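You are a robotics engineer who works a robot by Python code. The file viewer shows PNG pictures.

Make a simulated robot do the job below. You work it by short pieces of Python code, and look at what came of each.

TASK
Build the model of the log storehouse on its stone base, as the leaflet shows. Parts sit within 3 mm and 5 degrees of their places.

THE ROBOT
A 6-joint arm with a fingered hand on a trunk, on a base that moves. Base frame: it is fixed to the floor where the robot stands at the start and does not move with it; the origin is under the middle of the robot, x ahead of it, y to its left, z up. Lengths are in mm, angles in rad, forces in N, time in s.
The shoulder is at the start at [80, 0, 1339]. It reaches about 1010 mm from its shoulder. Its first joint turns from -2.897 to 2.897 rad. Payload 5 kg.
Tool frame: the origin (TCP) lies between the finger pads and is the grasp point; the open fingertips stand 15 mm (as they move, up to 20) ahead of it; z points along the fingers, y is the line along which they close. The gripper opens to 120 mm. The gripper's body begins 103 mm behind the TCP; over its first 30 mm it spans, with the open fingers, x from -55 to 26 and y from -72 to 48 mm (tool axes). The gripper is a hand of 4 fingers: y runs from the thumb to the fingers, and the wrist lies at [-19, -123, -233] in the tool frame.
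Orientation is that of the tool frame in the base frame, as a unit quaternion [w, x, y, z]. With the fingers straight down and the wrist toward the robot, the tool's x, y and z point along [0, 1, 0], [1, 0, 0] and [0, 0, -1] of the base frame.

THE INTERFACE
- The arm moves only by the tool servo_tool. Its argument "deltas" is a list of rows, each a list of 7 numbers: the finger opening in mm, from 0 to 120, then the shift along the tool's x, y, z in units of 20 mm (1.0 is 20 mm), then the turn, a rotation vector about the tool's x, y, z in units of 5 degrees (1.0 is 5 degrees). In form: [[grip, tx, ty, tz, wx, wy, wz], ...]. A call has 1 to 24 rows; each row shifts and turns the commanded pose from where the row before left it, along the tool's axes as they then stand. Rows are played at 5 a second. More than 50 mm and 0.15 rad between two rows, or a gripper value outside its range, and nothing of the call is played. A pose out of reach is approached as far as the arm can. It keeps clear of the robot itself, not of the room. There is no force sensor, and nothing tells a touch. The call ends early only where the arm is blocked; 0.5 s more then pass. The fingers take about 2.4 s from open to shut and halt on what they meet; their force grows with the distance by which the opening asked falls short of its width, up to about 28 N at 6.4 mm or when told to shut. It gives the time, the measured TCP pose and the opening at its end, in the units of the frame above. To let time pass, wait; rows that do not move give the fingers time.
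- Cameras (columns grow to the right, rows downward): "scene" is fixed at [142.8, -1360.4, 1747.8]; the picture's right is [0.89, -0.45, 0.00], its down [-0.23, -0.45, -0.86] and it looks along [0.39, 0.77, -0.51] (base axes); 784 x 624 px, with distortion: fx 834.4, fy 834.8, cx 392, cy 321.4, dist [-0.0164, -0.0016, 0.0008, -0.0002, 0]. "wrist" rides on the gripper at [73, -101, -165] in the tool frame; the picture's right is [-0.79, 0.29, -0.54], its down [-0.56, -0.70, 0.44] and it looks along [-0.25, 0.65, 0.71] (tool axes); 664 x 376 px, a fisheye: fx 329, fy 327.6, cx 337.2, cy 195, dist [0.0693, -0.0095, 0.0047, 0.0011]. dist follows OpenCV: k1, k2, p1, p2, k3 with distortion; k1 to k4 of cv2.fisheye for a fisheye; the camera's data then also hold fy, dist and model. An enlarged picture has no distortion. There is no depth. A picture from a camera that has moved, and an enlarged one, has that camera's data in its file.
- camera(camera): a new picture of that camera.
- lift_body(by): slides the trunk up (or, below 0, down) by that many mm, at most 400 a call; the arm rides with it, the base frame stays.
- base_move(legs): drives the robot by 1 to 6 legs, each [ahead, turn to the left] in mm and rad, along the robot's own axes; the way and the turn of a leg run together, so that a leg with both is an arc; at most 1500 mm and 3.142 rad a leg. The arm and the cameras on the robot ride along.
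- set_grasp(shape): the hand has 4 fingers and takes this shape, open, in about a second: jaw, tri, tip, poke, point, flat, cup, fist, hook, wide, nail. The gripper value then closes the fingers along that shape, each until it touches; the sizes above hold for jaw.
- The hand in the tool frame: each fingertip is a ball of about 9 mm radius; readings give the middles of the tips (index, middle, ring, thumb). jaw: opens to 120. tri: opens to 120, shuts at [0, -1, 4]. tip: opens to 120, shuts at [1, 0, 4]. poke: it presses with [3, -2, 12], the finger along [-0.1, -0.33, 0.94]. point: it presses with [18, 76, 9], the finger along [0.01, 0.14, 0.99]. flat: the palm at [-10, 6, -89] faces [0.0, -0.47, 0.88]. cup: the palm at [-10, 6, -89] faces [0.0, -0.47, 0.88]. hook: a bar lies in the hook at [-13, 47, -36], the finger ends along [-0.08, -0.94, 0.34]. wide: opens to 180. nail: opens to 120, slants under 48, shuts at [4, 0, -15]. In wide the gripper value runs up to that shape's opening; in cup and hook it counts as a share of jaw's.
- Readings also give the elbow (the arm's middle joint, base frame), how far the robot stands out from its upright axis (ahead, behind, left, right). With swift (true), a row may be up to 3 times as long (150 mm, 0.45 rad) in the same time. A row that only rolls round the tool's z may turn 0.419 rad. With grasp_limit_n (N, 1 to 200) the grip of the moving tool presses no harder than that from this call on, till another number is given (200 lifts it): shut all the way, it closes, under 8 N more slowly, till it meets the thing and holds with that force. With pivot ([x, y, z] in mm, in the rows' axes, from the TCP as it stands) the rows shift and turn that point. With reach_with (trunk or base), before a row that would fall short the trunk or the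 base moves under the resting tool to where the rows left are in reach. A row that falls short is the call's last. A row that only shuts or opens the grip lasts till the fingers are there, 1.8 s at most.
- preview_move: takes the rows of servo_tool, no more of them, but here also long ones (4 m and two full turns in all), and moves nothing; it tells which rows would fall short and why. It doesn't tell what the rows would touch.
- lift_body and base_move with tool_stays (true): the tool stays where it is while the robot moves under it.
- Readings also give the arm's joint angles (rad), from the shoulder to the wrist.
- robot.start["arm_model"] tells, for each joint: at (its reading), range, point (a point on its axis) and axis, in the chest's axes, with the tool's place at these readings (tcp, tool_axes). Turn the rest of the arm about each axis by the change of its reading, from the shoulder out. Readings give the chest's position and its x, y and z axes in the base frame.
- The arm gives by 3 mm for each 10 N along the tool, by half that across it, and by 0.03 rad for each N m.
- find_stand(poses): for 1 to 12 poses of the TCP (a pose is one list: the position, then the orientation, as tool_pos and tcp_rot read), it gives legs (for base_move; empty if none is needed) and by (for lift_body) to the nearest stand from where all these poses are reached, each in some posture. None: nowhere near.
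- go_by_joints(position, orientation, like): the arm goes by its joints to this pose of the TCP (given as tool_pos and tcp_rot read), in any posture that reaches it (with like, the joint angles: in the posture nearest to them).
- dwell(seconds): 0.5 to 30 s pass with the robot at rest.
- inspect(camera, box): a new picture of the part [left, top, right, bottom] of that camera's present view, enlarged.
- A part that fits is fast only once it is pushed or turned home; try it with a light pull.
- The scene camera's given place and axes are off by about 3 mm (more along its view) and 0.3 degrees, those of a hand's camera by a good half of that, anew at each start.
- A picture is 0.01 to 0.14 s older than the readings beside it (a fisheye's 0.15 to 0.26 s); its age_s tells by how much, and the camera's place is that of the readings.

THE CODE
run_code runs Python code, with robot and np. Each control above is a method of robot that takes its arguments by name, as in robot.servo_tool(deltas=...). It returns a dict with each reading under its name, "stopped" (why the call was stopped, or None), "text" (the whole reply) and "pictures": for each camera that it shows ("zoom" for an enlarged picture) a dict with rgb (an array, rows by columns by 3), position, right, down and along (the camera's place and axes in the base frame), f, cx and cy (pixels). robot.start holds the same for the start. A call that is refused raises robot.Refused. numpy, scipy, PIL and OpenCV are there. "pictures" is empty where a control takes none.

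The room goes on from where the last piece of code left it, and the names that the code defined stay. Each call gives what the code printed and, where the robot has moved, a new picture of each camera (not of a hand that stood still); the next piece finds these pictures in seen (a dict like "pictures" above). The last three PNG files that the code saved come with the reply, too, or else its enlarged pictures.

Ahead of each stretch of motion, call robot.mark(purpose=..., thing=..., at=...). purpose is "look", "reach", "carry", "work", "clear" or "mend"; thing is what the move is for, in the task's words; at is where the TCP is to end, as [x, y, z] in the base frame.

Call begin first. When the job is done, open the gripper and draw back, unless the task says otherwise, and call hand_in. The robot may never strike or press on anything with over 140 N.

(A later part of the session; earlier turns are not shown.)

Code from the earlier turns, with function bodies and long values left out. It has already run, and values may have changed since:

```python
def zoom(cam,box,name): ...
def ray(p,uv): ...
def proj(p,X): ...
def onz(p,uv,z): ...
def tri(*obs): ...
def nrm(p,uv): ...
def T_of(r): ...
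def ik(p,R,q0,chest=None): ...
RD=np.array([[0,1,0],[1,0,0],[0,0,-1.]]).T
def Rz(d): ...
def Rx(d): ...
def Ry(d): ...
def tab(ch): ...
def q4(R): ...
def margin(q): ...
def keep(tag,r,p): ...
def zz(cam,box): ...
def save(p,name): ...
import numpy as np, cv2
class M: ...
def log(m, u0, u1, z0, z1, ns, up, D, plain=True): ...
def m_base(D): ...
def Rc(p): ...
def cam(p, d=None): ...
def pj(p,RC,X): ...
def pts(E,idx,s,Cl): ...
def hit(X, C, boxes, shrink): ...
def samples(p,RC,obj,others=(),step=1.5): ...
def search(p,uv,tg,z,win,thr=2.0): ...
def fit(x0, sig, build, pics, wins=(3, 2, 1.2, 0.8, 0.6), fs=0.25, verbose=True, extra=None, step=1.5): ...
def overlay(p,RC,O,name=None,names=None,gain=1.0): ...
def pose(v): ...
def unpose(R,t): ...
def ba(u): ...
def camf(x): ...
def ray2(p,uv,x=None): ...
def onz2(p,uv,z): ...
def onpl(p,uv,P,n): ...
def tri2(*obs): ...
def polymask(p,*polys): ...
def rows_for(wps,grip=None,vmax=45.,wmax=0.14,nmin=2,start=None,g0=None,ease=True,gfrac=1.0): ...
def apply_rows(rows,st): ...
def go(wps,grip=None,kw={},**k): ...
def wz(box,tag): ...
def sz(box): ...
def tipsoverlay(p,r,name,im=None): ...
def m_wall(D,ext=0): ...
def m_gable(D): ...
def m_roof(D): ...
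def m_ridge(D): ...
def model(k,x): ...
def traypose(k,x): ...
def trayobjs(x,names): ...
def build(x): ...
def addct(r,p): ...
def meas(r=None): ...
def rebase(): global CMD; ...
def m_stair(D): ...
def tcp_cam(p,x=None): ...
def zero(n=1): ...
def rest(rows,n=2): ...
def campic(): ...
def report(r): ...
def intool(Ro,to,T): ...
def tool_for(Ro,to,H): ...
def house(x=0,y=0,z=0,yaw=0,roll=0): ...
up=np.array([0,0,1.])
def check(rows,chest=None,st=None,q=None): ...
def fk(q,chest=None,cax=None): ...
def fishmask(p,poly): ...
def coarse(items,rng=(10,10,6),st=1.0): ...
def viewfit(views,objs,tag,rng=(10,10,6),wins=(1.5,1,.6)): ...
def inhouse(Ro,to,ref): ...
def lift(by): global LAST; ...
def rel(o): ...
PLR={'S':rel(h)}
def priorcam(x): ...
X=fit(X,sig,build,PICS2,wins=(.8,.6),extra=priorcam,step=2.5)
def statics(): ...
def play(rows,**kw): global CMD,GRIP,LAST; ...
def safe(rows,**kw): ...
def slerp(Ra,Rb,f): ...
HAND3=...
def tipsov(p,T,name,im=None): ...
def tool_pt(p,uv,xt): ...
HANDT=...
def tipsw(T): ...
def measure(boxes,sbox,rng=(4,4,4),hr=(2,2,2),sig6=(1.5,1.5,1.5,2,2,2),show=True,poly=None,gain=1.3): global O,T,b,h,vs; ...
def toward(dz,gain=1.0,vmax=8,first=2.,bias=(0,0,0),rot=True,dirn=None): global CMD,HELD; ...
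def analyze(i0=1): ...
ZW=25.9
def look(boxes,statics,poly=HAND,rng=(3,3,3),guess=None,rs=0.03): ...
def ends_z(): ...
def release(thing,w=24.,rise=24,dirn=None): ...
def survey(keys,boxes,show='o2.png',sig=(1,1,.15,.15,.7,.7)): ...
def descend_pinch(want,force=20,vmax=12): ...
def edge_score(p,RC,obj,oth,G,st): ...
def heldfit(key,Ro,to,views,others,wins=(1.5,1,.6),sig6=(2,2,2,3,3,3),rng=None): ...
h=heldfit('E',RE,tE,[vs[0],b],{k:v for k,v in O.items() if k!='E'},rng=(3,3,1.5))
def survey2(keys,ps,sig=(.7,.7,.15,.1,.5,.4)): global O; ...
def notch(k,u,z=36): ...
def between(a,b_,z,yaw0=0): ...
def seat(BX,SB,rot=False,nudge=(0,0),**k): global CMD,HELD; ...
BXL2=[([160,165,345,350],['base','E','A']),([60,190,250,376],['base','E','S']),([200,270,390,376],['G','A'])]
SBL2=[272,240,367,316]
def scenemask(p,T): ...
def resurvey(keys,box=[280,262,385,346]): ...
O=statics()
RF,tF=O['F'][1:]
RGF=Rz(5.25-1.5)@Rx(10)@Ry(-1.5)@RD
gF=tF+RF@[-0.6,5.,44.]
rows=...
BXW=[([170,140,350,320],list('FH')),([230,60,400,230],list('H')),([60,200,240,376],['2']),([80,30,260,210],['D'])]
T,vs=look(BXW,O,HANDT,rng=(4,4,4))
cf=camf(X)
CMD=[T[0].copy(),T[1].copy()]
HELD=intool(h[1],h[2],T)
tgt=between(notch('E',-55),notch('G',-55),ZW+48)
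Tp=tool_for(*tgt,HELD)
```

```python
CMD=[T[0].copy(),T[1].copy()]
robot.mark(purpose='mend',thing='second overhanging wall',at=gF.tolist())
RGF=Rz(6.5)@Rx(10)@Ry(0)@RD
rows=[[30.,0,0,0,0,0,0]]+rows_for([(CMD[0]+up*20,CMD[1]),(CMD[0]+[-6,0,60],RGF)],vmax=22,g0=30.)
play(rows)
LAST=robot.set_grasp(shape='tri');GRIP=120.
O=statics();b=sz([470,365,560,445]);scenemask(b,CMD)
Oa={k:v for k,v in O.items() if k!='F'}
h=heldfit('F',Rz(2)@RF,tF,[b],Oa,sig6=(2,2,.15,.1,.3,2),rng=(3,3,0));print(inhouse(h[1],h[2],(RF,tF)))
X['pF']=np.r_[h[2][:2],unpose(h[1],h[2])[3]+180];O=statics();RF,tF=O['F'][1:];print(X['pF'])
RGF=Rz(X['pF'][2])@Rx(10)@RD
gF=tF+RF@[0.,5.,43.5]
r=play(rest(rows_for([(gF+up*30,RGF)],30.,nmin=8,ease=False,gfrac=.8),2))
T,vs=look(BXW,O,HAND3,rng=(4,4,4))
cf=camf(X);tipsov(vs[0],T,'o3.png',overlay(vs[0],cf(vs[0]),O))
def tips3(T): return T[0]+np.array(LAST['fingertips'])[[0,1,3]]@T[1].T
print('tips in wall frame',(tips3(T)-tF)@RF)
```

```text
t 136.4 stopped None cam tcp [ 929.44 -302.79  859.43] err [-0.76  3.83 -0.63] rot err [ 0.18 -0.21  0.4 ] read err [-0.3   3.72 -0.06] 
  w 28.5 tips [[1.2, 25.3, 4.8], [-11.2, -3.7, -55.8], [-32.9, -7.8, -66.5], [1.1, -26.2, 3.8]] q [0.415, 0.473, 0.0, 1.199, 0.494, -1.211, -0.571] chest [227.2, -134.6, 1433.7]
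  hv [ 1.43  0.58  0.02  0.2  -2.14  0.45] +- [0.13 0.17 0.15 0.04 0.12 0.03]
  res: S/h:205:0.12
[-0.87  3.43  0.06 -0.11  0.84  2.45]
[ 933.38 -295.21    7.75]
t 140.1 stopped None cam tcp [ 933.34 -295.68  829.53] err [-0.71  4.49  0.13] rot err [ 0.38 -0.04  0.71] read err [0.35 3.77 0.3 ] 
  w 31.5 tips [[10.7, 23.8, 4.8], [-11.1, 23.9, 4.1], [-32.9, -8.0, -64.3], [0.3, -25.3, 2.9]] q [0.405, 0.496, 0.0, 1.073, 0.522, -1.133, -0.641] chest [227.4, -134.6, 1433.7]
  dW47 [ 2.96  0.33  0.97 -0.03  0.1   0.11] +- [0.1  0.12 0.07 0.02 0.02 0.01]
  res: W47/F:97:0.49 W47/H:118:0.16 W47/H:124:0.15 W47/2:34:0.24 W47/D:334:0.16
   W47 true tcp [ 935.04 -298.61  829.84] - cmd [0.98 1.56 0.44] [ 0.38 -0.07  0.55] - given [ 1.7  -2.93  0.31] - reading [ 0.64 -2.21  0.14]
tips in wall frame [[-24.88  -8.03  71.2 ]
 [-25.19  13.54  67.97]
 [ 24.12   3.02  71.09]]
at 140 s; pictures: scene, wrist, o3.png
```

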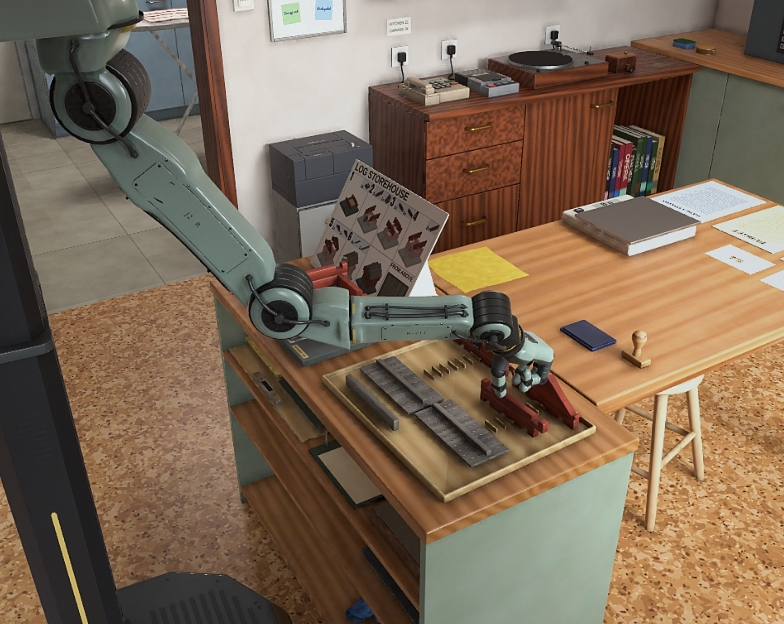

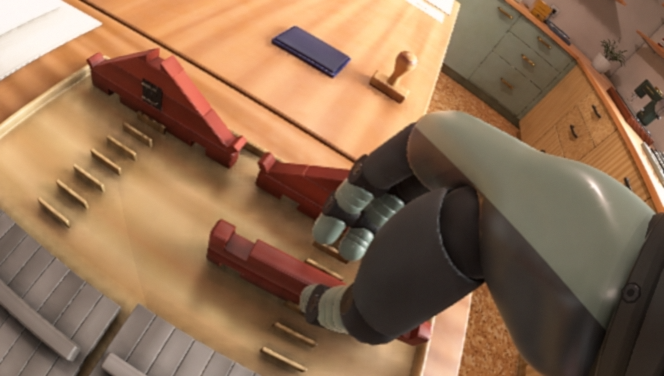

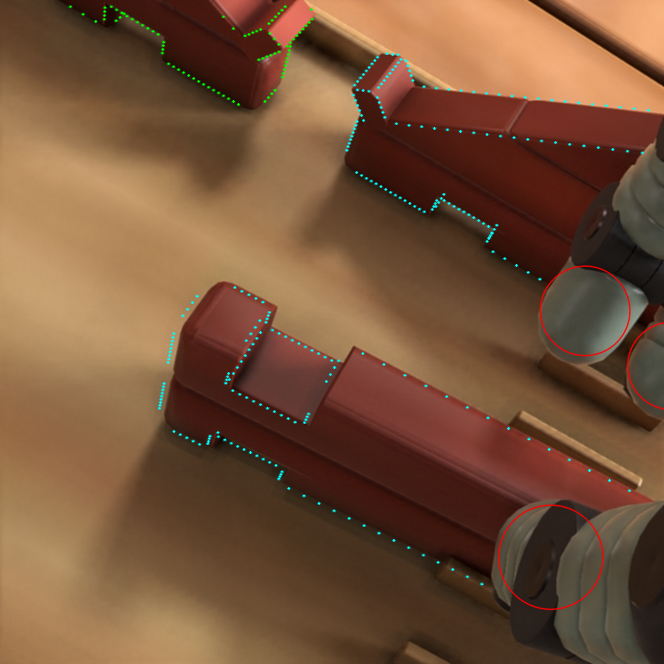

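```python
CMD=[T[0].copy(),T[1].copy()]
def tipsmid(T):
    p=tips3(T);return (p[0]+p[1])/4+p[2]/2
def descend3(want,R,force=20,vmax=12):
    off=R@CMD[1].T@(tipsmid(CMD)-CMD[0]);pe=want-off
    rows=rows_for([(np.r_[pe[:2],CMD[0][2]-6],R),(pe,R)],vmax=vmax)
    return play(rest(rows+[[0.,0,0,0,0,0,0]],1),grasp_limit_n=force)
descend3(tF+RF@[0,6.,38.],Rz(X['pF'][2])@Ry(-1.5)@Rx(10)@RD)
HAND3C=[(308,240),(322,205),(348,178),(370,153),(406,130),(418,113),(450,106),(500,120),(560,153),(610,173),(664,208),(664,376),(560,376),(510,337),(485,292),(440,320),(385,345),(345,336),(305,315),(302,285),(315,270),(340,272),(330,262),(310,258)]
def _sm(p,T):
    segs=[((0,-16,5),(0,-30,-20),12),((0,-30,-20),(0,-42,-63),14),((0,-42,-63),(-5,-40,-120),18),((11,16,5),(11,27,-11),11),((11,27,-11),(10,40,-38),11),((10,40,-38),(8,35,-90),13),((-11,16,5),(-11,34,-5),11),((-11,34,-5),(-11,45,-35),11),((-11,45,-35),(-11,36,-95),13)]
    for x_ in (-33,): segs+=[((x_,-5,-70),(x_,-5,-48),11),((x_,-5,-48),(x_,28,-42),11),((x_,28,-42),(x_,36,-95),13)]
    segs+=[((-15,20,-110),(-15,-60,-150),42),((-15,-60,-150),(-19,-123,-233),50)]
    mk=np.zeros(p['rgb'].shape[:2],np.uint8)
    for a_,b_,r_ in segs:
        uv,z=pj(p,camf(X)(p),T[0]+np.array([a_,b_],float)@T[1].T)
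        cv2.line(mk,tuple(int(v) for v in uv[0]),tuple(int(v) for v in uv[1]),1,int(2*r_*p['f']/z[0]))
    p['mask']=mk>0
HANDC=HAND3C
KEY='F';HELD=intool(RF,tF,CMD);tgt=(RF,tF)
d=measure([([170,150,350,330],list('H')),([220,50,390,220],list('H')),([60,20,240,200],['D']),([40,250,200,376],['2'])],[470,365,560,445],rng=(3,3,3),hr=(3,3,1.5),sig6=(1.5,1.5,1.5,2,4,2))
print('tips in wall frame',(tips3(T)-h[2])@h[1])
```

```text
t 143.4 stopped None cam tcp [ 933.51 -299.68  797.39] err [-1.4   2.08 -0.14] rot err [ 0.06 -0.08  0.09] read err [-0.41  1.65 -0.42] 
  w 11.3 tips [[10.7, 13.0, 5.0], [-10.4, 13.2, 3.5], [-33.2, -7.1, -74.5], [0.1, -16.5, 3.0]] q [0.414, 0.499, 0.0, 0.965, 0.567, -1.019, -0.716] chest [227.3, -134.6, 1433.7]
  dW48 [ 2.74  0.3   1.35 -0.05  0.06  0.03] +- [0.1  0.11 0.06 0.02 0.02 0.01]
  res: W48/H:59:0.15 W48/H:125:0.13 W48/D:308:0.16 W48/2:33:0.25
   W48 true tcp [ 935.27 -302.42  797.34] - cmd [ 0.37 -0.66 -0.19] [ 0.02 -0.07  0.01] - given [ 1.76 -2.74 -0.05] - reading [ 0.77 -2.32  0.24]
  hv [-0.81 -0.56  0.43 -0.26  0.76 -0.13] +- [0.07 0.04 0.06 0.04 0.11 0.03]
  res: W48/h:113:0.19 S/h:201:0.13
offset from place [-0.97 -1.63  1.8  -0.02 -2.29 -0.12]
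  ends [array([-1.56, -1.63,  1.93]), array([-1.33, -1.62,  1.65])]
tips in wall frame [[-16.49  -5.53  36.32]
 [-16.71  15.5   34.07]
 [ 12.99   5.32  36.79]]
at 143 s; pictures: scene, wrist, o1.png, o2.png
```

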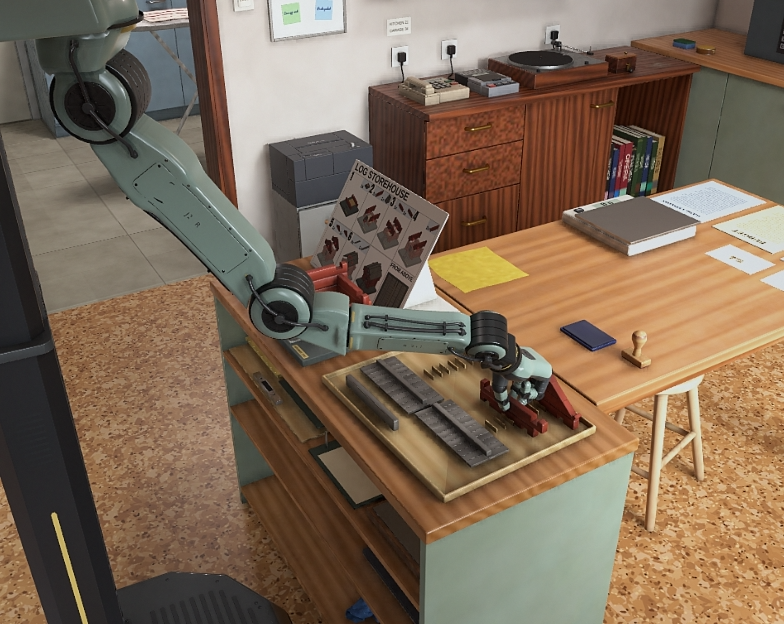

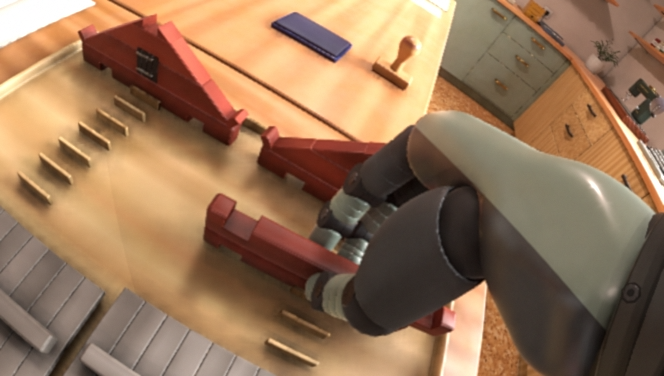

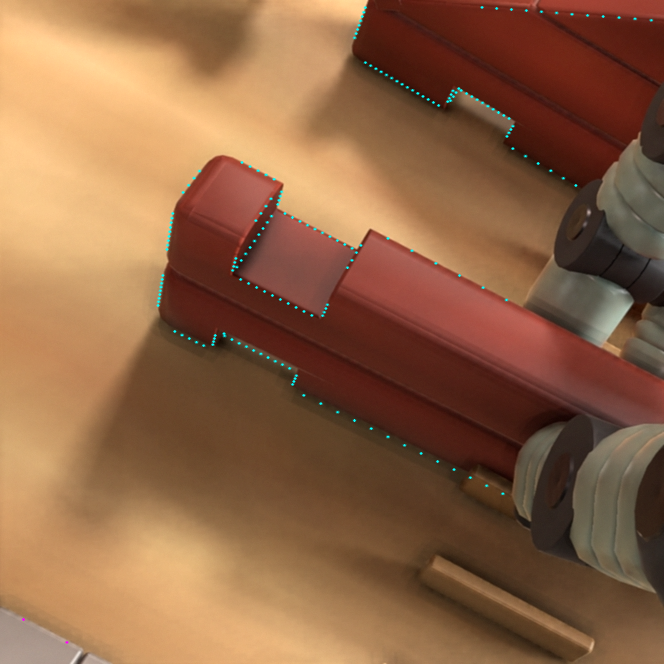

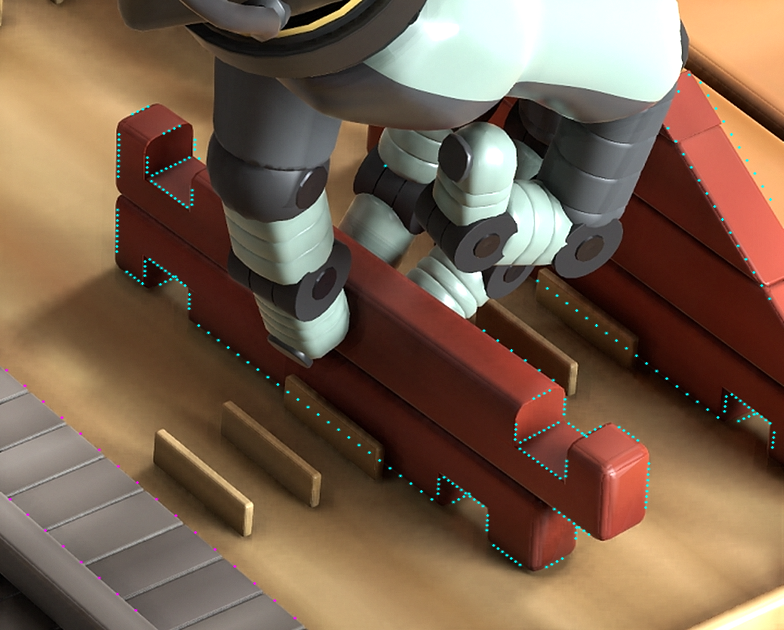

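```python
def refit_tray(keys,boxes,rigid=True):
    ps=[sz(bx) for bx in boxes]
    for p in ps: scenemask(p,T)
    cf=camf(X);O0=dict(O);c=np.array([880,-210,0.])
    def bd(x):
        Q=dict(O0)
        for k in keys:
            v=x['v'] if rigid else x['v'+k];cc=c if rigid else O0[k][2]
            Q[k]=(O0[k][0],Rz(v[2])@O0[k][1],Rz(v[2])@(O0[k][2]-cc)+cc+[v[0],v[1],0])
        return Q,cf
    ks=['v'] if rigid else ['v'+k for k in keys]
    y=fit({k:np.zeros(3) for k in ks},{k:[3,3,1] for k in ks},bd,[(p,list(keys)) for p in ps],wins=(3,2,1.2,.8,.6) if rigid else (1.2,.8,.6))
    Q=bd(y)[0]
    for k in keys: X['p'+k]=np.r_[Q[k][2][:2],unpose(*Q[k][1:])[3]];O[k]=Q[k]
    return ps
ps=refit_tray('DH12Q',[[335,350,465,445],[400,390,520,485],[500,360,590,440]])
cf=camf(X);overlay(ps[1],cf(ps[1]),O,'o1.png');overlay(ps[2],cf(ps[2]),O,'o2.png');overlay(ps[0],cf(ps[0]),O,'o3.png');
```

```text
v [-0.58  1.23  0.18] +- [0.03 0.03 0.01]
  res: S/1:157:0.09 S/2:80:0.08 S/Q:110:0.08 S/1:64:0.18 S/2:179:0.06 S/H:144:0.12 S/2:1:0.03
at 143 s; pictures: o1.png, o2.png, o3.png
```

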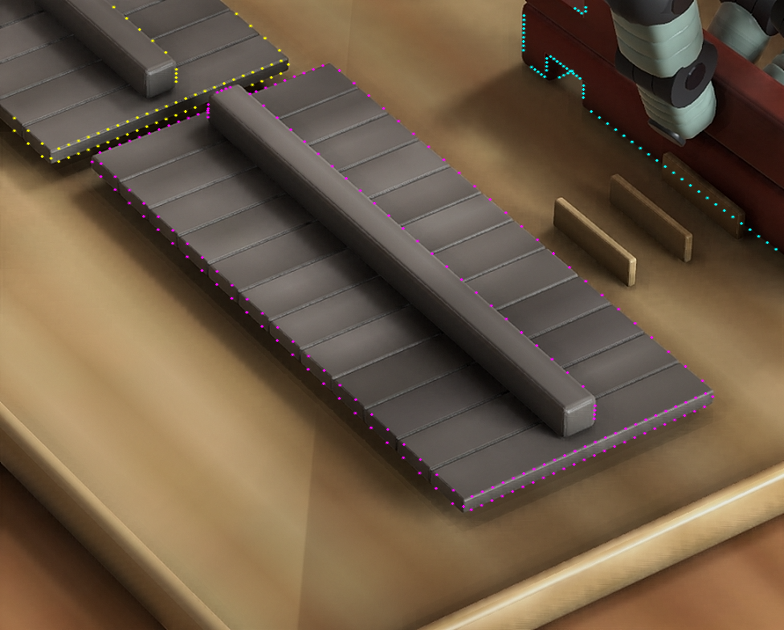

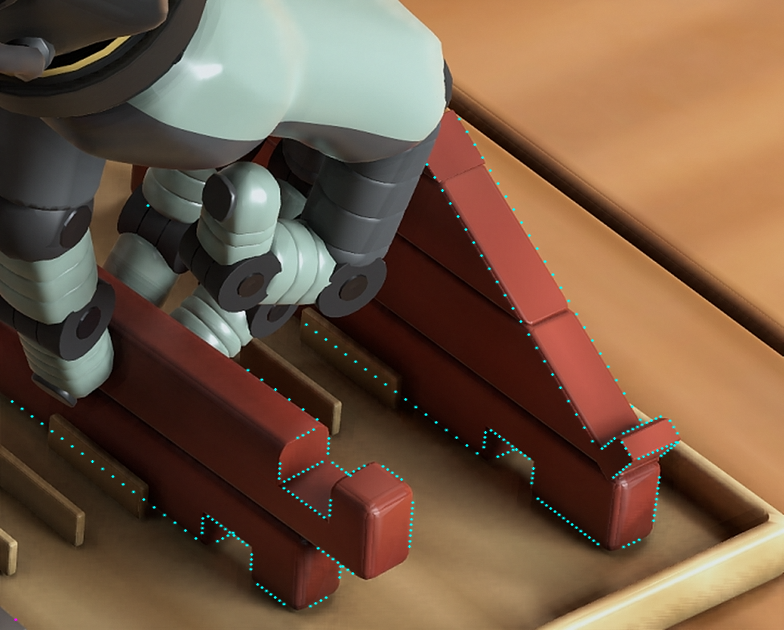

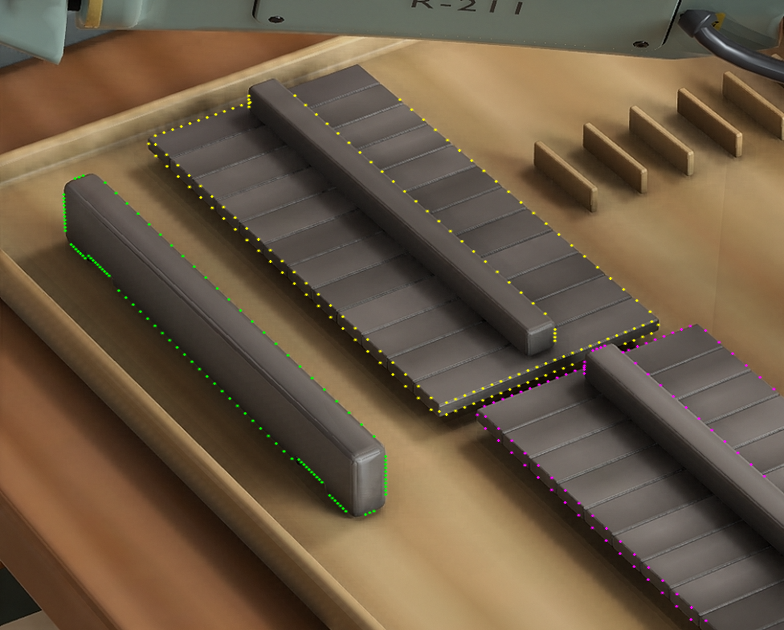

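```python
HELD=intool(h[1],h[2],T)
d=measure([([170,150,350,330],list('H')),([220,50,390,220],list('H')),([60,20,240,200],['D']),([40,250,200,376],['2'])],[470,365,560,445],rng=(3,3,3),hr=(1.5,1.5,1.5),sig6=(1.5,1.5,1.5,2,4,2),show=False)
CMD=[T[0].copy(),T[1].copy()];HELD=intool(h[1],h[2],T)
tgt=between(notch('E',-55),notch('G',-55),ZW+48);Tp=tool_for(*tgt,HELD);print(Tp[0])
robot.mark(purpose='carry',thing='second overhanging wall',at=Tp[0].tolist())
lift(112)
rows=rows_for([(Tp[0]+[32,-95,44],slerp(CMD[1],Tp[1],.8)),(Tp[0]+up*41,Tp[1]),(Tp[0]+up*31,Tp[1])],vmax=40,wmax=.125)
r=safe(rest(rows))
BXR2=[([165,150,345,330],['base','G','C']),([50,150,260,360],['G','B','base']),([200,260,390,376],['B','E','A'])];SBR2=[290,262,385,338]
d=measure(BXR2,SBR2,rng=(6,6,4),hr=(2.25,2.25,2.25),sig6=(2,2,2,3,3,3))
```

```text
dW49 [ 1.43 -0.17  0.92 -0.01  0.02 -0.07] +- [0.1  0.11 0.06 0.02 0.02 0.01]
  res: W49/H:59:0.11 W49/H:123:0.12 W49/D:304:0.15 W49/2:34:0.16
   W49 true tcp [ 934.81 -300.9   797.4 ] - cmd [-0.09  0.85 -0.12] [ 0.   -0.08  0.13] - given [ 1.3  -1.22  0.02] - reading [ 0.31 -0.8   0.3 ]
  hv [ 0.42  0.67 -0.49  0.19 -0.42  0.26] +- [0.06 0.04 0.06 0.03 0.09 0.02]
  res: W49/h:117:0.09 S/h:208:0.09
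offset from place [ 0.65  0.41 -0.13  0.11 -2.73  0.25]
  ends [array([ 0.32,  0.4 , -0.1 ]), array([-0.16,  0.37, -0.18])]
[752.2  108.58 883.28]
t 145.2 stopped None cam tcp [ 933.63 -300.53  908.12] err [-1.18  0.38 -1.28] rot err [-0.11  0.07  0.05] read err [-1.01  0.7  -0.1 ] 
  w 11.2 tips [[10.7, 13.0, 5.0], [-10.4, 13.2, 3.5], [-33.8, -5.5, -78.5], [0.1, -16.5, 3.0]] q [0.414, 0.497, 0.0, 0.965, 0.565, -1.019, -0.716] chest [227.2, -135.7, 1545.9]
17 rows, margins [0.7, 0.87, 1.01, 1.04, 1.01, 0.96, 0.87, 0.76, 0.64, 0.52, 0.39, 0.29, 0.2, 0.15, 0.17, 0.17, 0.17]
t 148.8 stopped None cam tcp [750.46 106.73 914.29] err [-1.74 -1.85  0.01] rot err [-0.21  0.06 -0.18] read err [-1.3   0.72 -0.08] 
  w 11.2 tips [[10.7, 13.0, 5.0], [-10.4, 13.2, 3.5], [-33.8, -5.5, -78.5], [0.1, -16.5, 3.0]] q [-0.792, 0.365, 0.0, 1.211, -0.595, -1.85, 2.243] chest [226.8, -135.3, 1545.9]
  dW50 [-0.25 -0.84  1.01  0.01 -0.03  0.01] +- [0.14 0.14 0.16 0.03 0.03 0.03]
  res: W50/base:37:0.20 W50/G:47:0.19 W50/C:53:0.08 W50/G:65:0.31 W50/base:26:0.13 W50/E:20:0.04
   W50 true tcp [751.13 105.6  913.83] - cmd [-1.07 -2.98 -0.45] [-0.2   0.03 -0.17] - given [ 0.67 -1.13 -0.45] - reading [ 0.23 -3.7  -0.37]
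  hv [-0.29 -0.03  0.53  0.49  0.32  0.86] +- [0.03 0.06 0.04 0.11 0.03 0.04]
  res: W50/h:112:0.09 S/h:232:0.10
offset from place [-1.51 -1.56 31.08  0.31  0.33  0.69]
  ends [array([-1.44, -2.29, 31.39]), array([-1.43, -0.96, 30.76])]
at 149 s; pictures: scene, wrist, o1.png, o2.png
```

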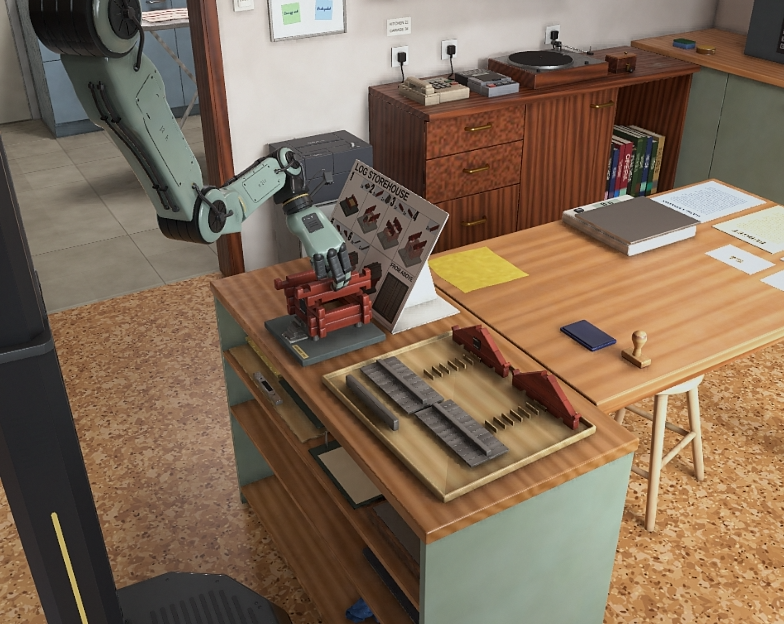

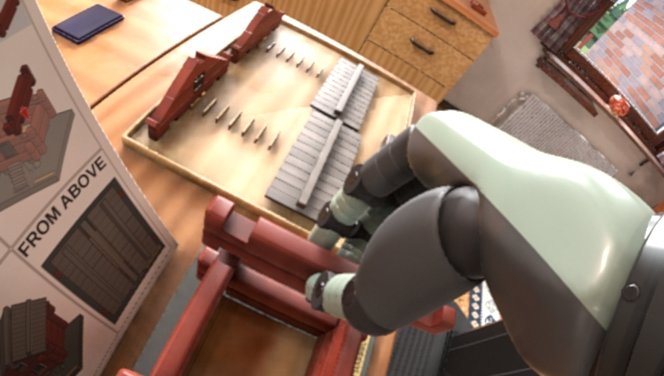

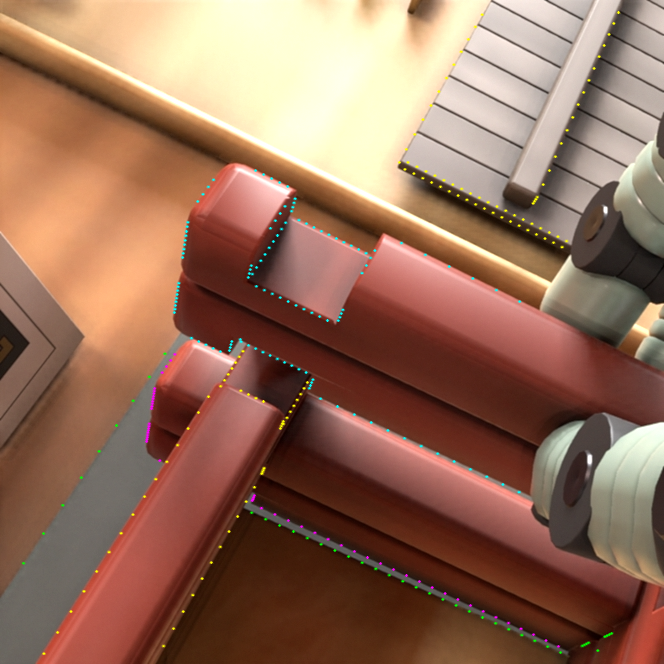

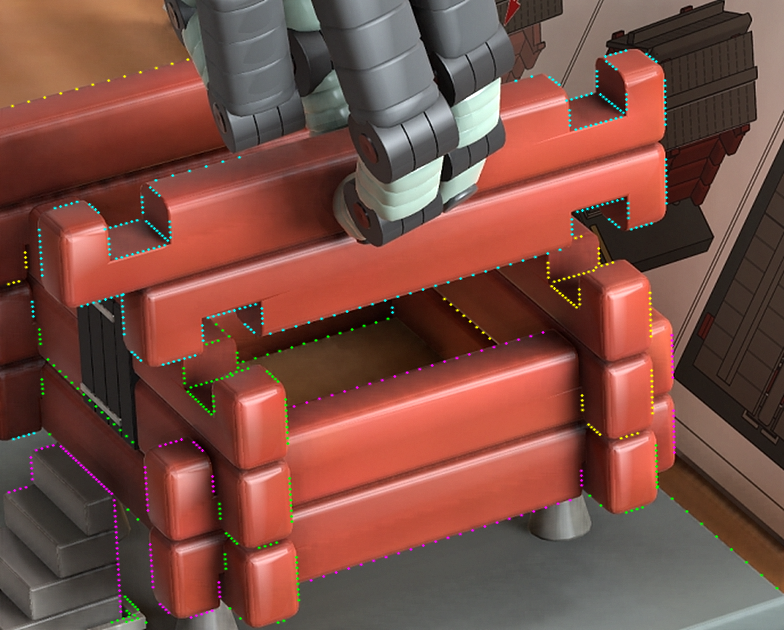

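```python
resurvey('ACEGB')
tgt=between(notch('E',-55),notch('G',-55),ZW+48);print(notch('E',-55),notch('G',-55),inhouse(h[1],h[2],tgt))
toward(15.5,vmax=6,first=3.)
d=measure(BXR2,SBR2,rng=(5,5,3),hr=(.75,.75,.75),sig6=(1,1,1,1,1,1))
```

```text
A at [ 0.4  54.86 25.95] angles [89.22  0.25 -0.08]
  C at [ -0.84 -55.    26.09] angles [89.36 -0.47 -0.07]
  E at [-54.29   0.72  50.04] angles [-0.78 -0.49 -0.03]
  G at [54.28 -0.9  50.08] angles [-0.63  0.4  -0.16]
  B at [-0.3  55.38 73.84] angles [89.16  0.23  0.12]
[-55.34 -54.25  86.07] [ 53.94 -55.8   86.23] [-1.55 -1.82 31.08  0.31  0.33  0.81]
t 150.4 stopped None cam tcp [752.61 108.41 898.98] err [0.38 0.58 0.74] rot err [0.05 0.02 0.31] read err [0.07 3.17 0.86] 
  w 11.2 tips [[11.9, 13.5, 5.4], [-10.4, 13.2, 3.5], [-33.8, -5.5, -78.5], [0.1, -16.5, 3.0]] q [-0.794, 0.382, 0.0, 1.134, -0.59, -1.805, 2.288] chest [227.1, -135.4, 1545.9]
  dW51 [-0.14 -0.01  0.77 -0.02 -0.03  0.05] +- [0.13 0.14 0.16 0.03 0.03 0.03]
  res: W51/base:34:0.28 W51/G:40:0.11 W51/C:47:0.08 W51/G:59:0.14 W51/B:1:0.30 W51/base:23:0.15 W51/E:17:0.20
   W51 true tcp [752.75 108.07 898.27] - cmd [0.52 0.24 0.03] [ 0.08 -0.02  0.28] - given [ 0.14 -0.34 -0.72] - reading [ 0.45 -2.93 -0.83]
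  hv [ 0.22 -0.37  0.47  0.15  0.08  0.17] +- [0.03 0.06 0.04 0.11 0.03 0.04]
  res: W51/h:116:0.07 S/h:207:0.11
offset from place [ 0.73 -0.1  15.25  0.24  0.03  0.45]
  ends [array([ 0.74, -0.59, 15.29]), array([ 0.75,  0.28, 15.22])]
at 150 s; pictures: scene, wrist, o1.png, o2.png
```

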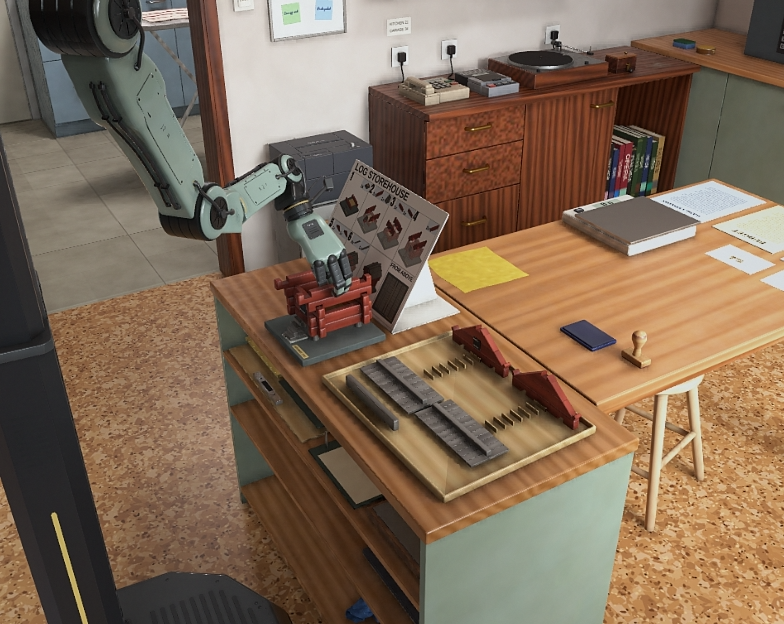

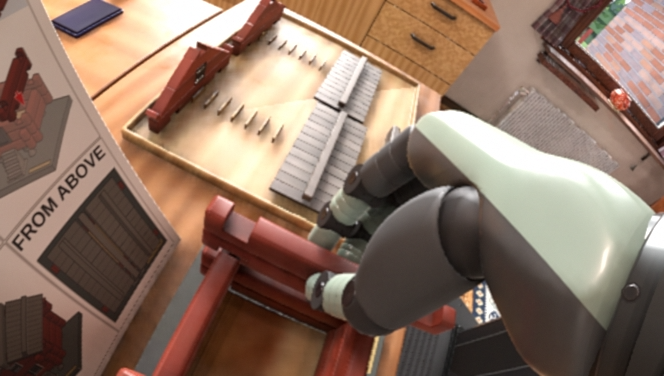

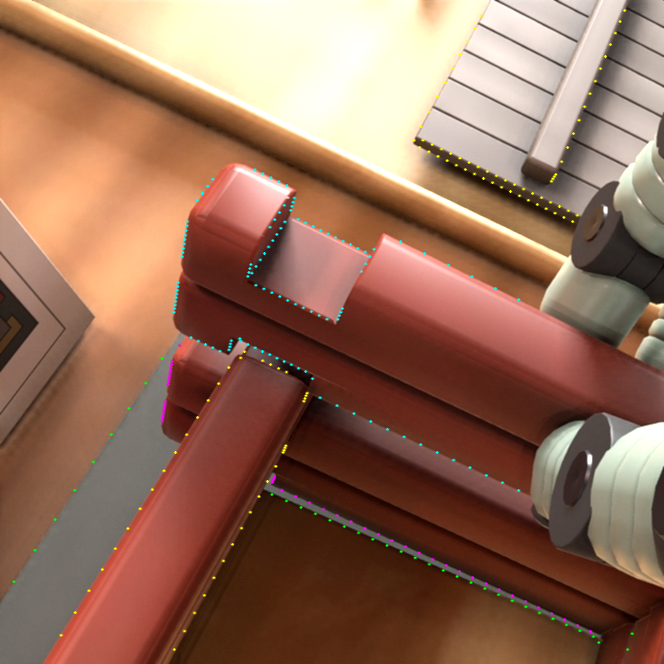

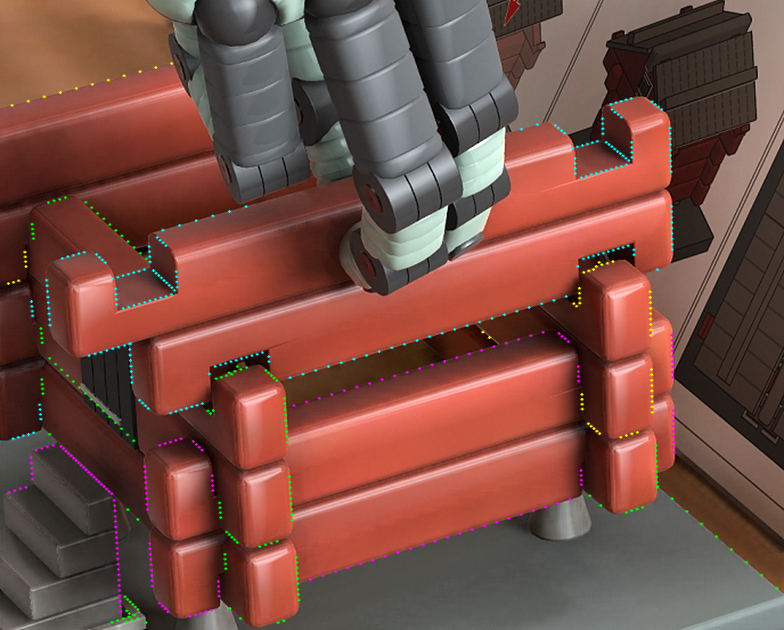

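```python
def measure(boxes,sbox,rng=(4,4,4),hr=(2,2,2),sig6=(1.5,1.5,1.5,2,2,2),show=True,poly=None,gain=1.3):
    global T,h,vs,b,O
    O=statics();Oa={k:v for k,v in O.items() if k!=KEY}
    Og=dict(Oa);Og[KEY]=(model(KEY,X),CMD[1]@HELD[0],CMD[0]+CMD[1]@HELD[1])
    T,vs=look(boxes,Og,poly or HANDC,rng=rng,guess=(CMD[0] if max(rng[:2])<=2 else None))
    b=sz(sbox);scenemask(b,T)
    h=heldfit(KEY,T[1]@HELD[0],T[0]+T[1]@HELD[1],[vs[0],b],Oa,sig6=sig6,rng=hr);O[KEY]=h;cf=camf(X)
    d=inhouse(h[1],h[2],tgt);print('offset from place',d)
    Rb=house()[0];print('  ends',[Rb.T@(h[2]+h[1]@[0,u,12]-tgt[1]-tgt[0]@[0,u,12]) for u in (55,-55)])
    if show: overlay(vs[0],cf(vs[0]),O,'o1.png',gain=gain);overlay(b,cf(b),O,'o2.png',gain=gain)
    return d
d=seat(BXR2,SBR2,nudge=(.5,0),bias=(.2,0,0))
```

```text
t 151.4 stopped None cam tcp [751.99 108.18 892.02] err [-0.21  0.05  0.21] rot err [0.   0.04 0.07] read err [-1.51  4.17  1.39] 
  w 11.2 tips [[11.9, 13.5, 5.4], [-10.4, 13.2, 3.5], [-33.8, -5.5, -78.5], [0.1, -16.5, 3.0]] q [-0.796, 0.386, 0.0, 1.108, -0.586, -1.789, 2.304] chest [226.9, -135.5, 1545.9]
  dW52 [-0.78  1.07  0.94 -0.01 -0.01  0.04] +- [0.14 0.14 0.15 0.03 0.03 0.03]
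  res: W52/base:35:0.15 W52/G:34:0.11 W52/C:46:0.07 W52/G:49:0.06 W52/B:4:0.17 W52/base:23:0.22 W52/E:16:0.27
   W52 true tcp [752.07 108.62 890.41] - cmd [-0.14  0.49 -1.4 ] [0.01 0.01 0.04] - given [ 0.07  0.44 -1.61] - reading [ 1.37 -3.68 -2.79]
  hv [ 0.32  0.39  1.41  0.2  -0.64 -0.13] +- [0.04 0.07 0.04 0.12 0.04 0.05]
  res: W52/h:101:0.12 S/h:187:0.12
offset from place [ 0.44  0.88  8.81  0.4  -0.61  0.37]
  ends [array([0.31, 0.45, 8.23]), array([0.31, 1.14, 9.39])]
t 152.5 stopped None cam tcp [752.42 108.51 882.5 ] err [0.22 0.69 1.8 ] rot err [-0.04 -0.09  0.02] read err [0.01 3.98 3.7 ] 
  w 11.2 tips [[11.9, 13.5, 5.4], [-10.4, 13.2, 3.5], [-33.8, -5.5, -78.5], [0.1, -16.5, 3.0]] q [-0.796, 0.389, 0.0, 1.075, -0.585, -1.765, 2.32] chest [226.1, -135.4, 1546.7]
  dW53 [ 2.09 -0.56 -2.39 -0.03 -0.02  0.03] +- [0.12 0.12 0.16 0.03 0.03 0.03]
  res: W53/base:33:0.23 W53/G:43:0.17 W53/C:42:0.05 W53/G:60:0.13 W53/B:6:0.18 W53/base:22:0.04 W53/E:11:0.08
   W53 true tcp [751.12 109.07 885.34] - cmd [-1.07  1.24  4.64] [-0.01 -0.11 -0.01] - given [-1.3   0.55  2.84] - reading [-1.08 -2.73  0.94]
  hv [-0.1  -0.96 -3.08  0.58  1.01  0.11] +- [0.04 0.08 0.05 0.12 0.05 0.05]
  res: W53/h:104:0.12 S/h:148:0.19
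offset from place [-0.57  0.44  0.67  1.04  0.25  0.46]
  ends [array([-0.52, -0.22,  0.92]), array([-0.51,  0.66,  0.42])]
at 153 s; pictures: scene, wrist, o1.png, o2.png
```

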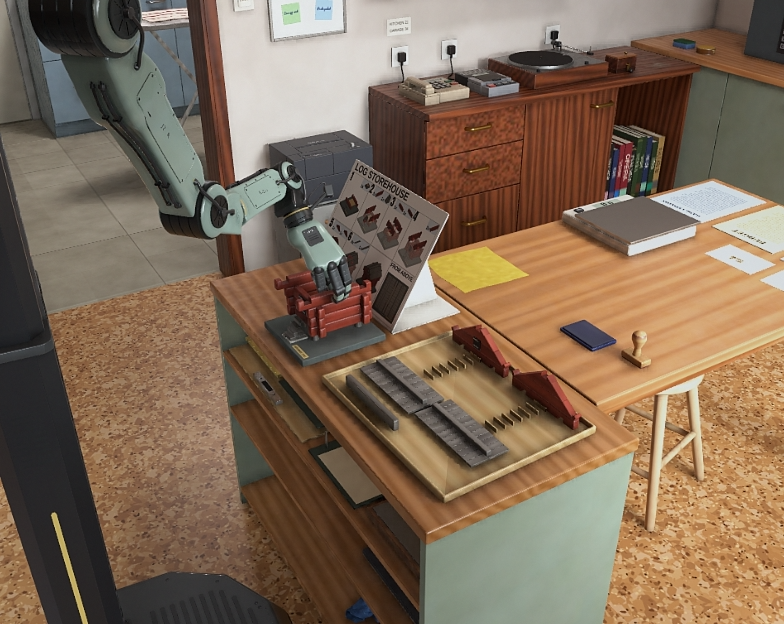

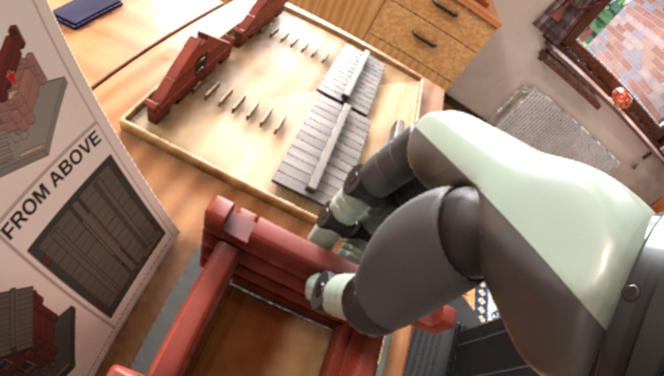

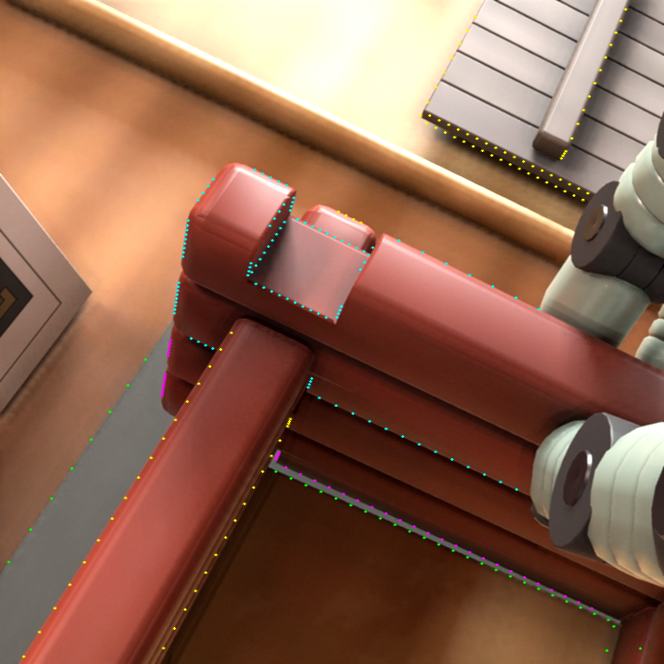

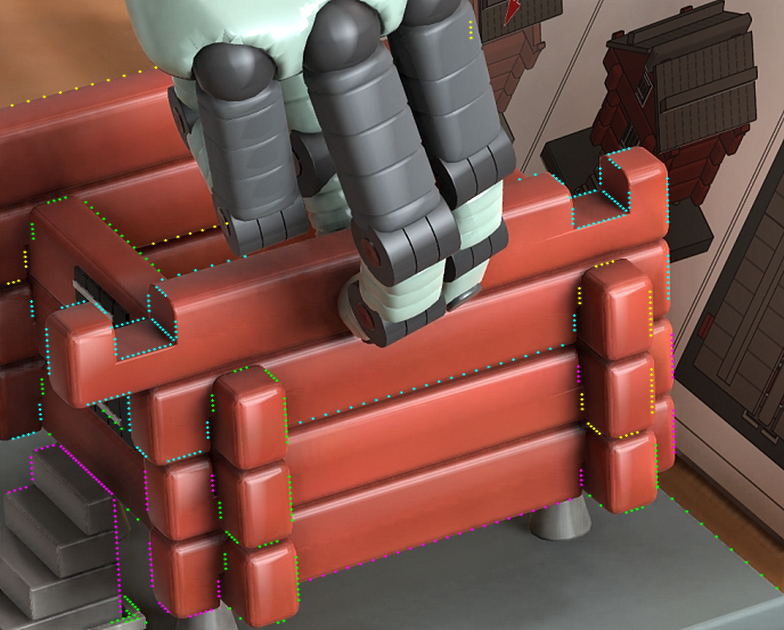

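```python
CMD=[CMD[0]+[0,0,1.5],T[1].copy()];PLR['F']=(h[1].copy(),h[2]);PLR['F']=rel((0,tgt[0],tgt[1]))
play(release('second overhanging wall',w=28.,rise=30))
O=statics();RH,tH=O['H'][1:]
RG3=Rz(X['pH'][2])@Ry(-2.5)@RD
gH=tH+RH@[0.8,0.,62.]
robot.mark(purpose='reach',thing='plain gable',at=gH.tolist())
rows=rows_for([(CMD[0]+[15,-35,12],slerp(CMD[1],RG3,.12)),(gH+up*(38+146),RG3)],32.,gfrac=.5)
r=safe(rows)
T=[CMD[0].copy(),CMD[1].copy()];vs=[];O=statics();b=sz([275,250,385,346]);scenemask(b,T)
b2=sz([290,262,385,338]);scenemask(b2,T);cf=camf(X)
survey2('ACEGBF',[b,b2],sig=(.7,.7,.5,.4,.5,.4));overlay(b,cf(b),O,'o2.png',gain=1.2)
lift(-146)
LAST=robot.dwell(seconds=0.5)
BXH=[([190,150,370,330],list('H')),([60,130,250,320],list('D')),([380,280,480,376],list('H'))]
T,vs=look(BXH,O,HAND3,rng=(5,5,4))
cf=camf(X);tipsov(vs[0],T,'o3.png',overlay(vs[0],cf(vs[0]),O))
print('tips in gable frame',(tips3(T)-tH)@RH)
```

```text
t 154.7 stopped None cam tcp [753.06 109.42 912.41] err [0.86 1.6  0.21] rot err [-0.    0.1  -0.03] read err [-0.49  2.98  0.2 ] 
  w 29.7 tips [[12.0, 23.2, 5.0], [-11.0, 22.8, 3.8], [-33.0, -7.5, -65.7], [-0.5, -24.9, 3.1]] q [-0.796, 0.375, 0.0, 1.187, -0.595, -1.843, 2.264] chest [226.4, -135.2, 1546.6]
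14 rows, margins [0.2, 0.25, 0.34, 0.44, 0.55, 0.66, 0.76, 0.84, 0.9, 0.94, 0.96, 0.82, 0.69, 0.62]
t 158.1 stopped None cam tcp [1016.81 -296.55 1000.69] err [-0.91  2.54 -1.21] rot err [-0.19  0.15 -0.11] read err [-1.62  1.49 -0.5 ] 
  w 32.5 tips [[11.6, 25.7, 5.0], [-11.0, 25.3, 4.6], [-33.0, -7.5, -65.7], [0.5, -26.2, 2.3]] q [0.291, 0.625, 0.0, 1.03, 0.298, -1.031, -0.483] chest [226.3, -135.3, 1546.6]
  A at [ 0.43 54.85 25.93] angles [89.16  0.28 -0.11]
  C at [ -0.92 -55.13  26.18] angles [89.27 -0.61 -0.12]
  E at [-54.79   1.39  50.4 ] angles [-0.08 -0.47  0.42]
  G at [54.61 -0.72 50.36] angles [-0.21  0.2  -0.05]
  B at [-0.34 55.12 74.04] angles [89.05  0.12 -0.02]
  F at [ -1.18 -55.1   74.5 ] angles [89.69 -0.31  0.02]
t 160.4 stopped None cam tcp [1016.16 -298.48  855.39] err [-1.56  0.61 -0.5 ] rot err [-0.24  0.03 -0.2 ] read err [-0.32  1.19  1.8 ] 
  w 32.5 tips [[11.6, 25.7, 5.0], [-11.0, 25.3, 4.6], [-33.0, -7.5, -65.7], [0.5, -26.2, 2.3]] q [0.291, 0.627, 0.0, 1.03, 0.297, -1.031, -0.483] chest [225.5, -135.7, 1401.0]
  dW54 [ 1.11 -1.1   0.95  0.03 -0.02 -0.03] +- [0.12 0.12 0.13 0.03 0.03 0.02]
  res: W54/H:144:0.14 W54/D:131:0.13
   W54 true tcp [1017.97 -298.65  855.4 ] - cmd [ 0.26  0.44 -0.5 ] [-0.22  0.06 -0.15] - given [ 1.81 -0.23  0.49] - reading [ 0.57 -0.85 -1.8 ]
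tips in gable frame [[ 27.02  11.93  95.55]
 [ 26.54 -10.67  96.01]
 [-24.98   0.96  96.09]]
at 161 s; pictures: scene, wrist, o2.png, o3.png
```

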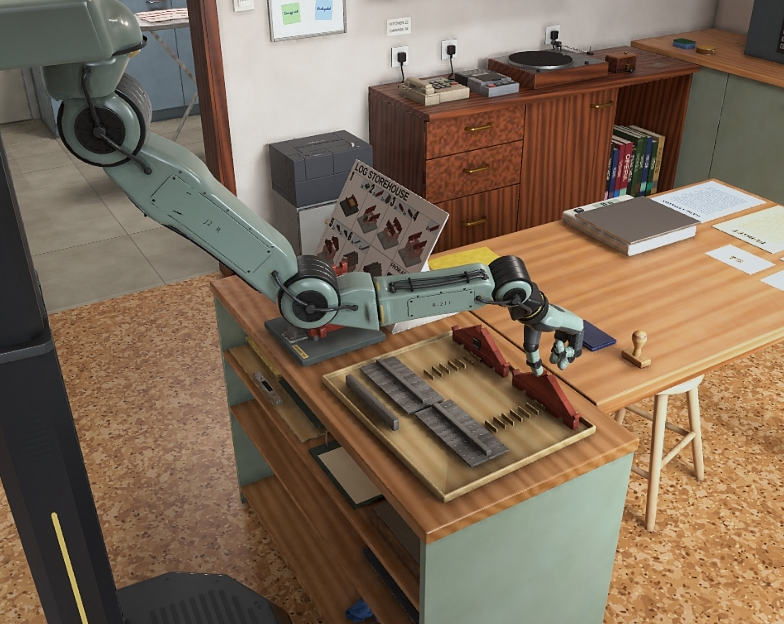

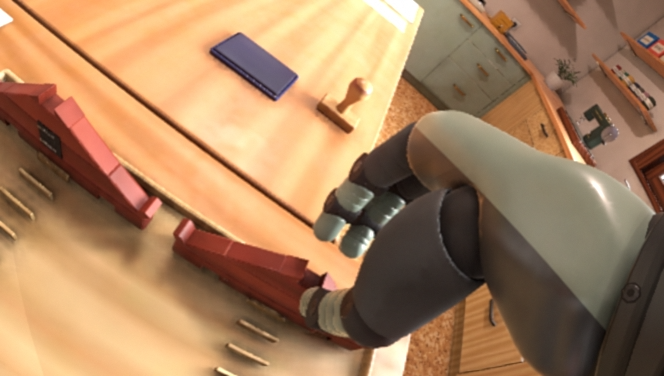

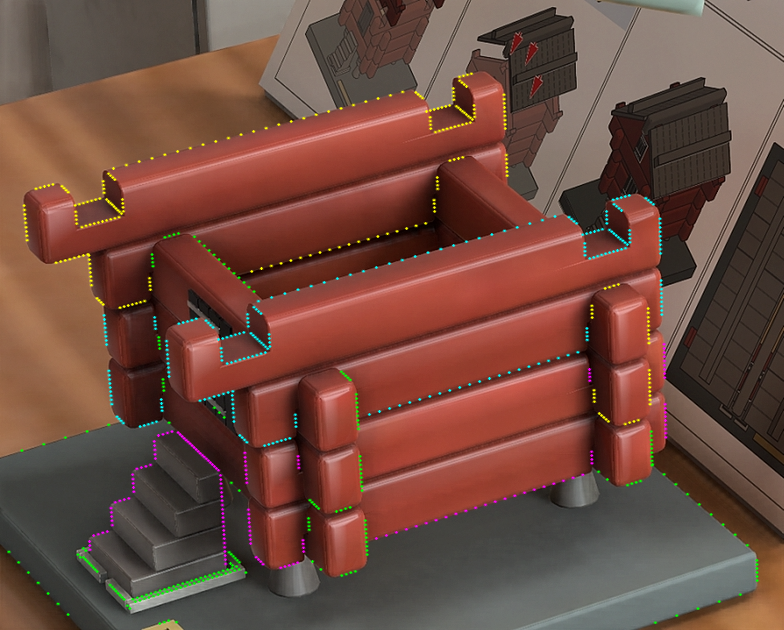

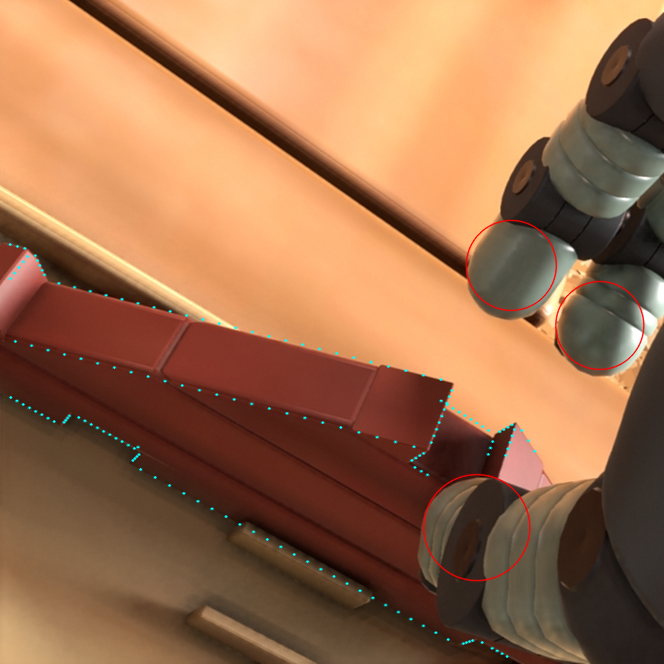

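```python
import inspect as _i
print(RH,tH, tipsmid(T))
CMD=[T[0].copy(),T[1].copy()]
robot.mark(purpose='reach',thing='plain gable',at=(tH+RH@[0,0,57]).tolist())
descend3(tH+RH@[0,0,57],RG3)
KEY='H';HELD=intool(RH,tH,CMD);tgt=(RH,tH)
d=measure([([190,150,370,330],['D']),([60,130,250,320],['D'])],[500,350,595,440],hr=(3,3,1.5))
print((tips3(T)-h[2])@h[1])
```

```text
[[ 1.   -0.09  0.  ]
 [ 0.09  1.    0.  ]
 [ 0.    0.    1.  ]] [1016.92 -299.17  755.9 ] [1017.74 -298.29  851.83]
t 163.9 stopped None cam tcp [1017.76 -297.    815.69] err [ 0.61  2.55 -0.76] rot err [ 0.24 -0.12 -0.13] read err [0.25 1.65 0.24] 
  w 9.5 tips [[10.7, 11.9, 4.8], [-10.9, 12.9, 4.8], [-32.9, -7.4, -70.1], [-0.6, -17.0, 2.0]] q [0.293, 0.639, 0.0, 0.89, 0.335, -0.913, -0.532] chest [225.8, -135.7, 1401.0]
  dW55 [ 1.65  0.53 -1.14 -0.   -0.01  0.02] +- [0.25 0.13 0.38 0.03 0.03 0.03]
  res: W55/D:114:0.18
   W55 true tcp [1017.15 -298.34  817.1 ] - cmd [0.   1.2  0.65] [ 0.26 -0.12 -0.14] - given [-0.6  -1.35  1.41] - reading [-0.25 -0.44  0.4 ]
  hv [ 0.04 -0.95  0.46 -0.05 -1.23 -0.64] +- [0.06 0.05 0.06 0.03 0.09 0.03]
  res: W55/h:117:0.16 S/h:258:0.11
offset from place [-0.59 -0.17  0.36  0.08 -1.37  0.72]
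  ends [array([-1.57, -0.21,  0.41]), array([-0.19, -0.18,  0.31])]
[[ 14.53  11.53  56.31]
 [ 15.21 -10.08  56.26]
 [-14.59   0.67  58.43]]
at 164 s; pictures: scene, wrist, o1.png, o2.png
```

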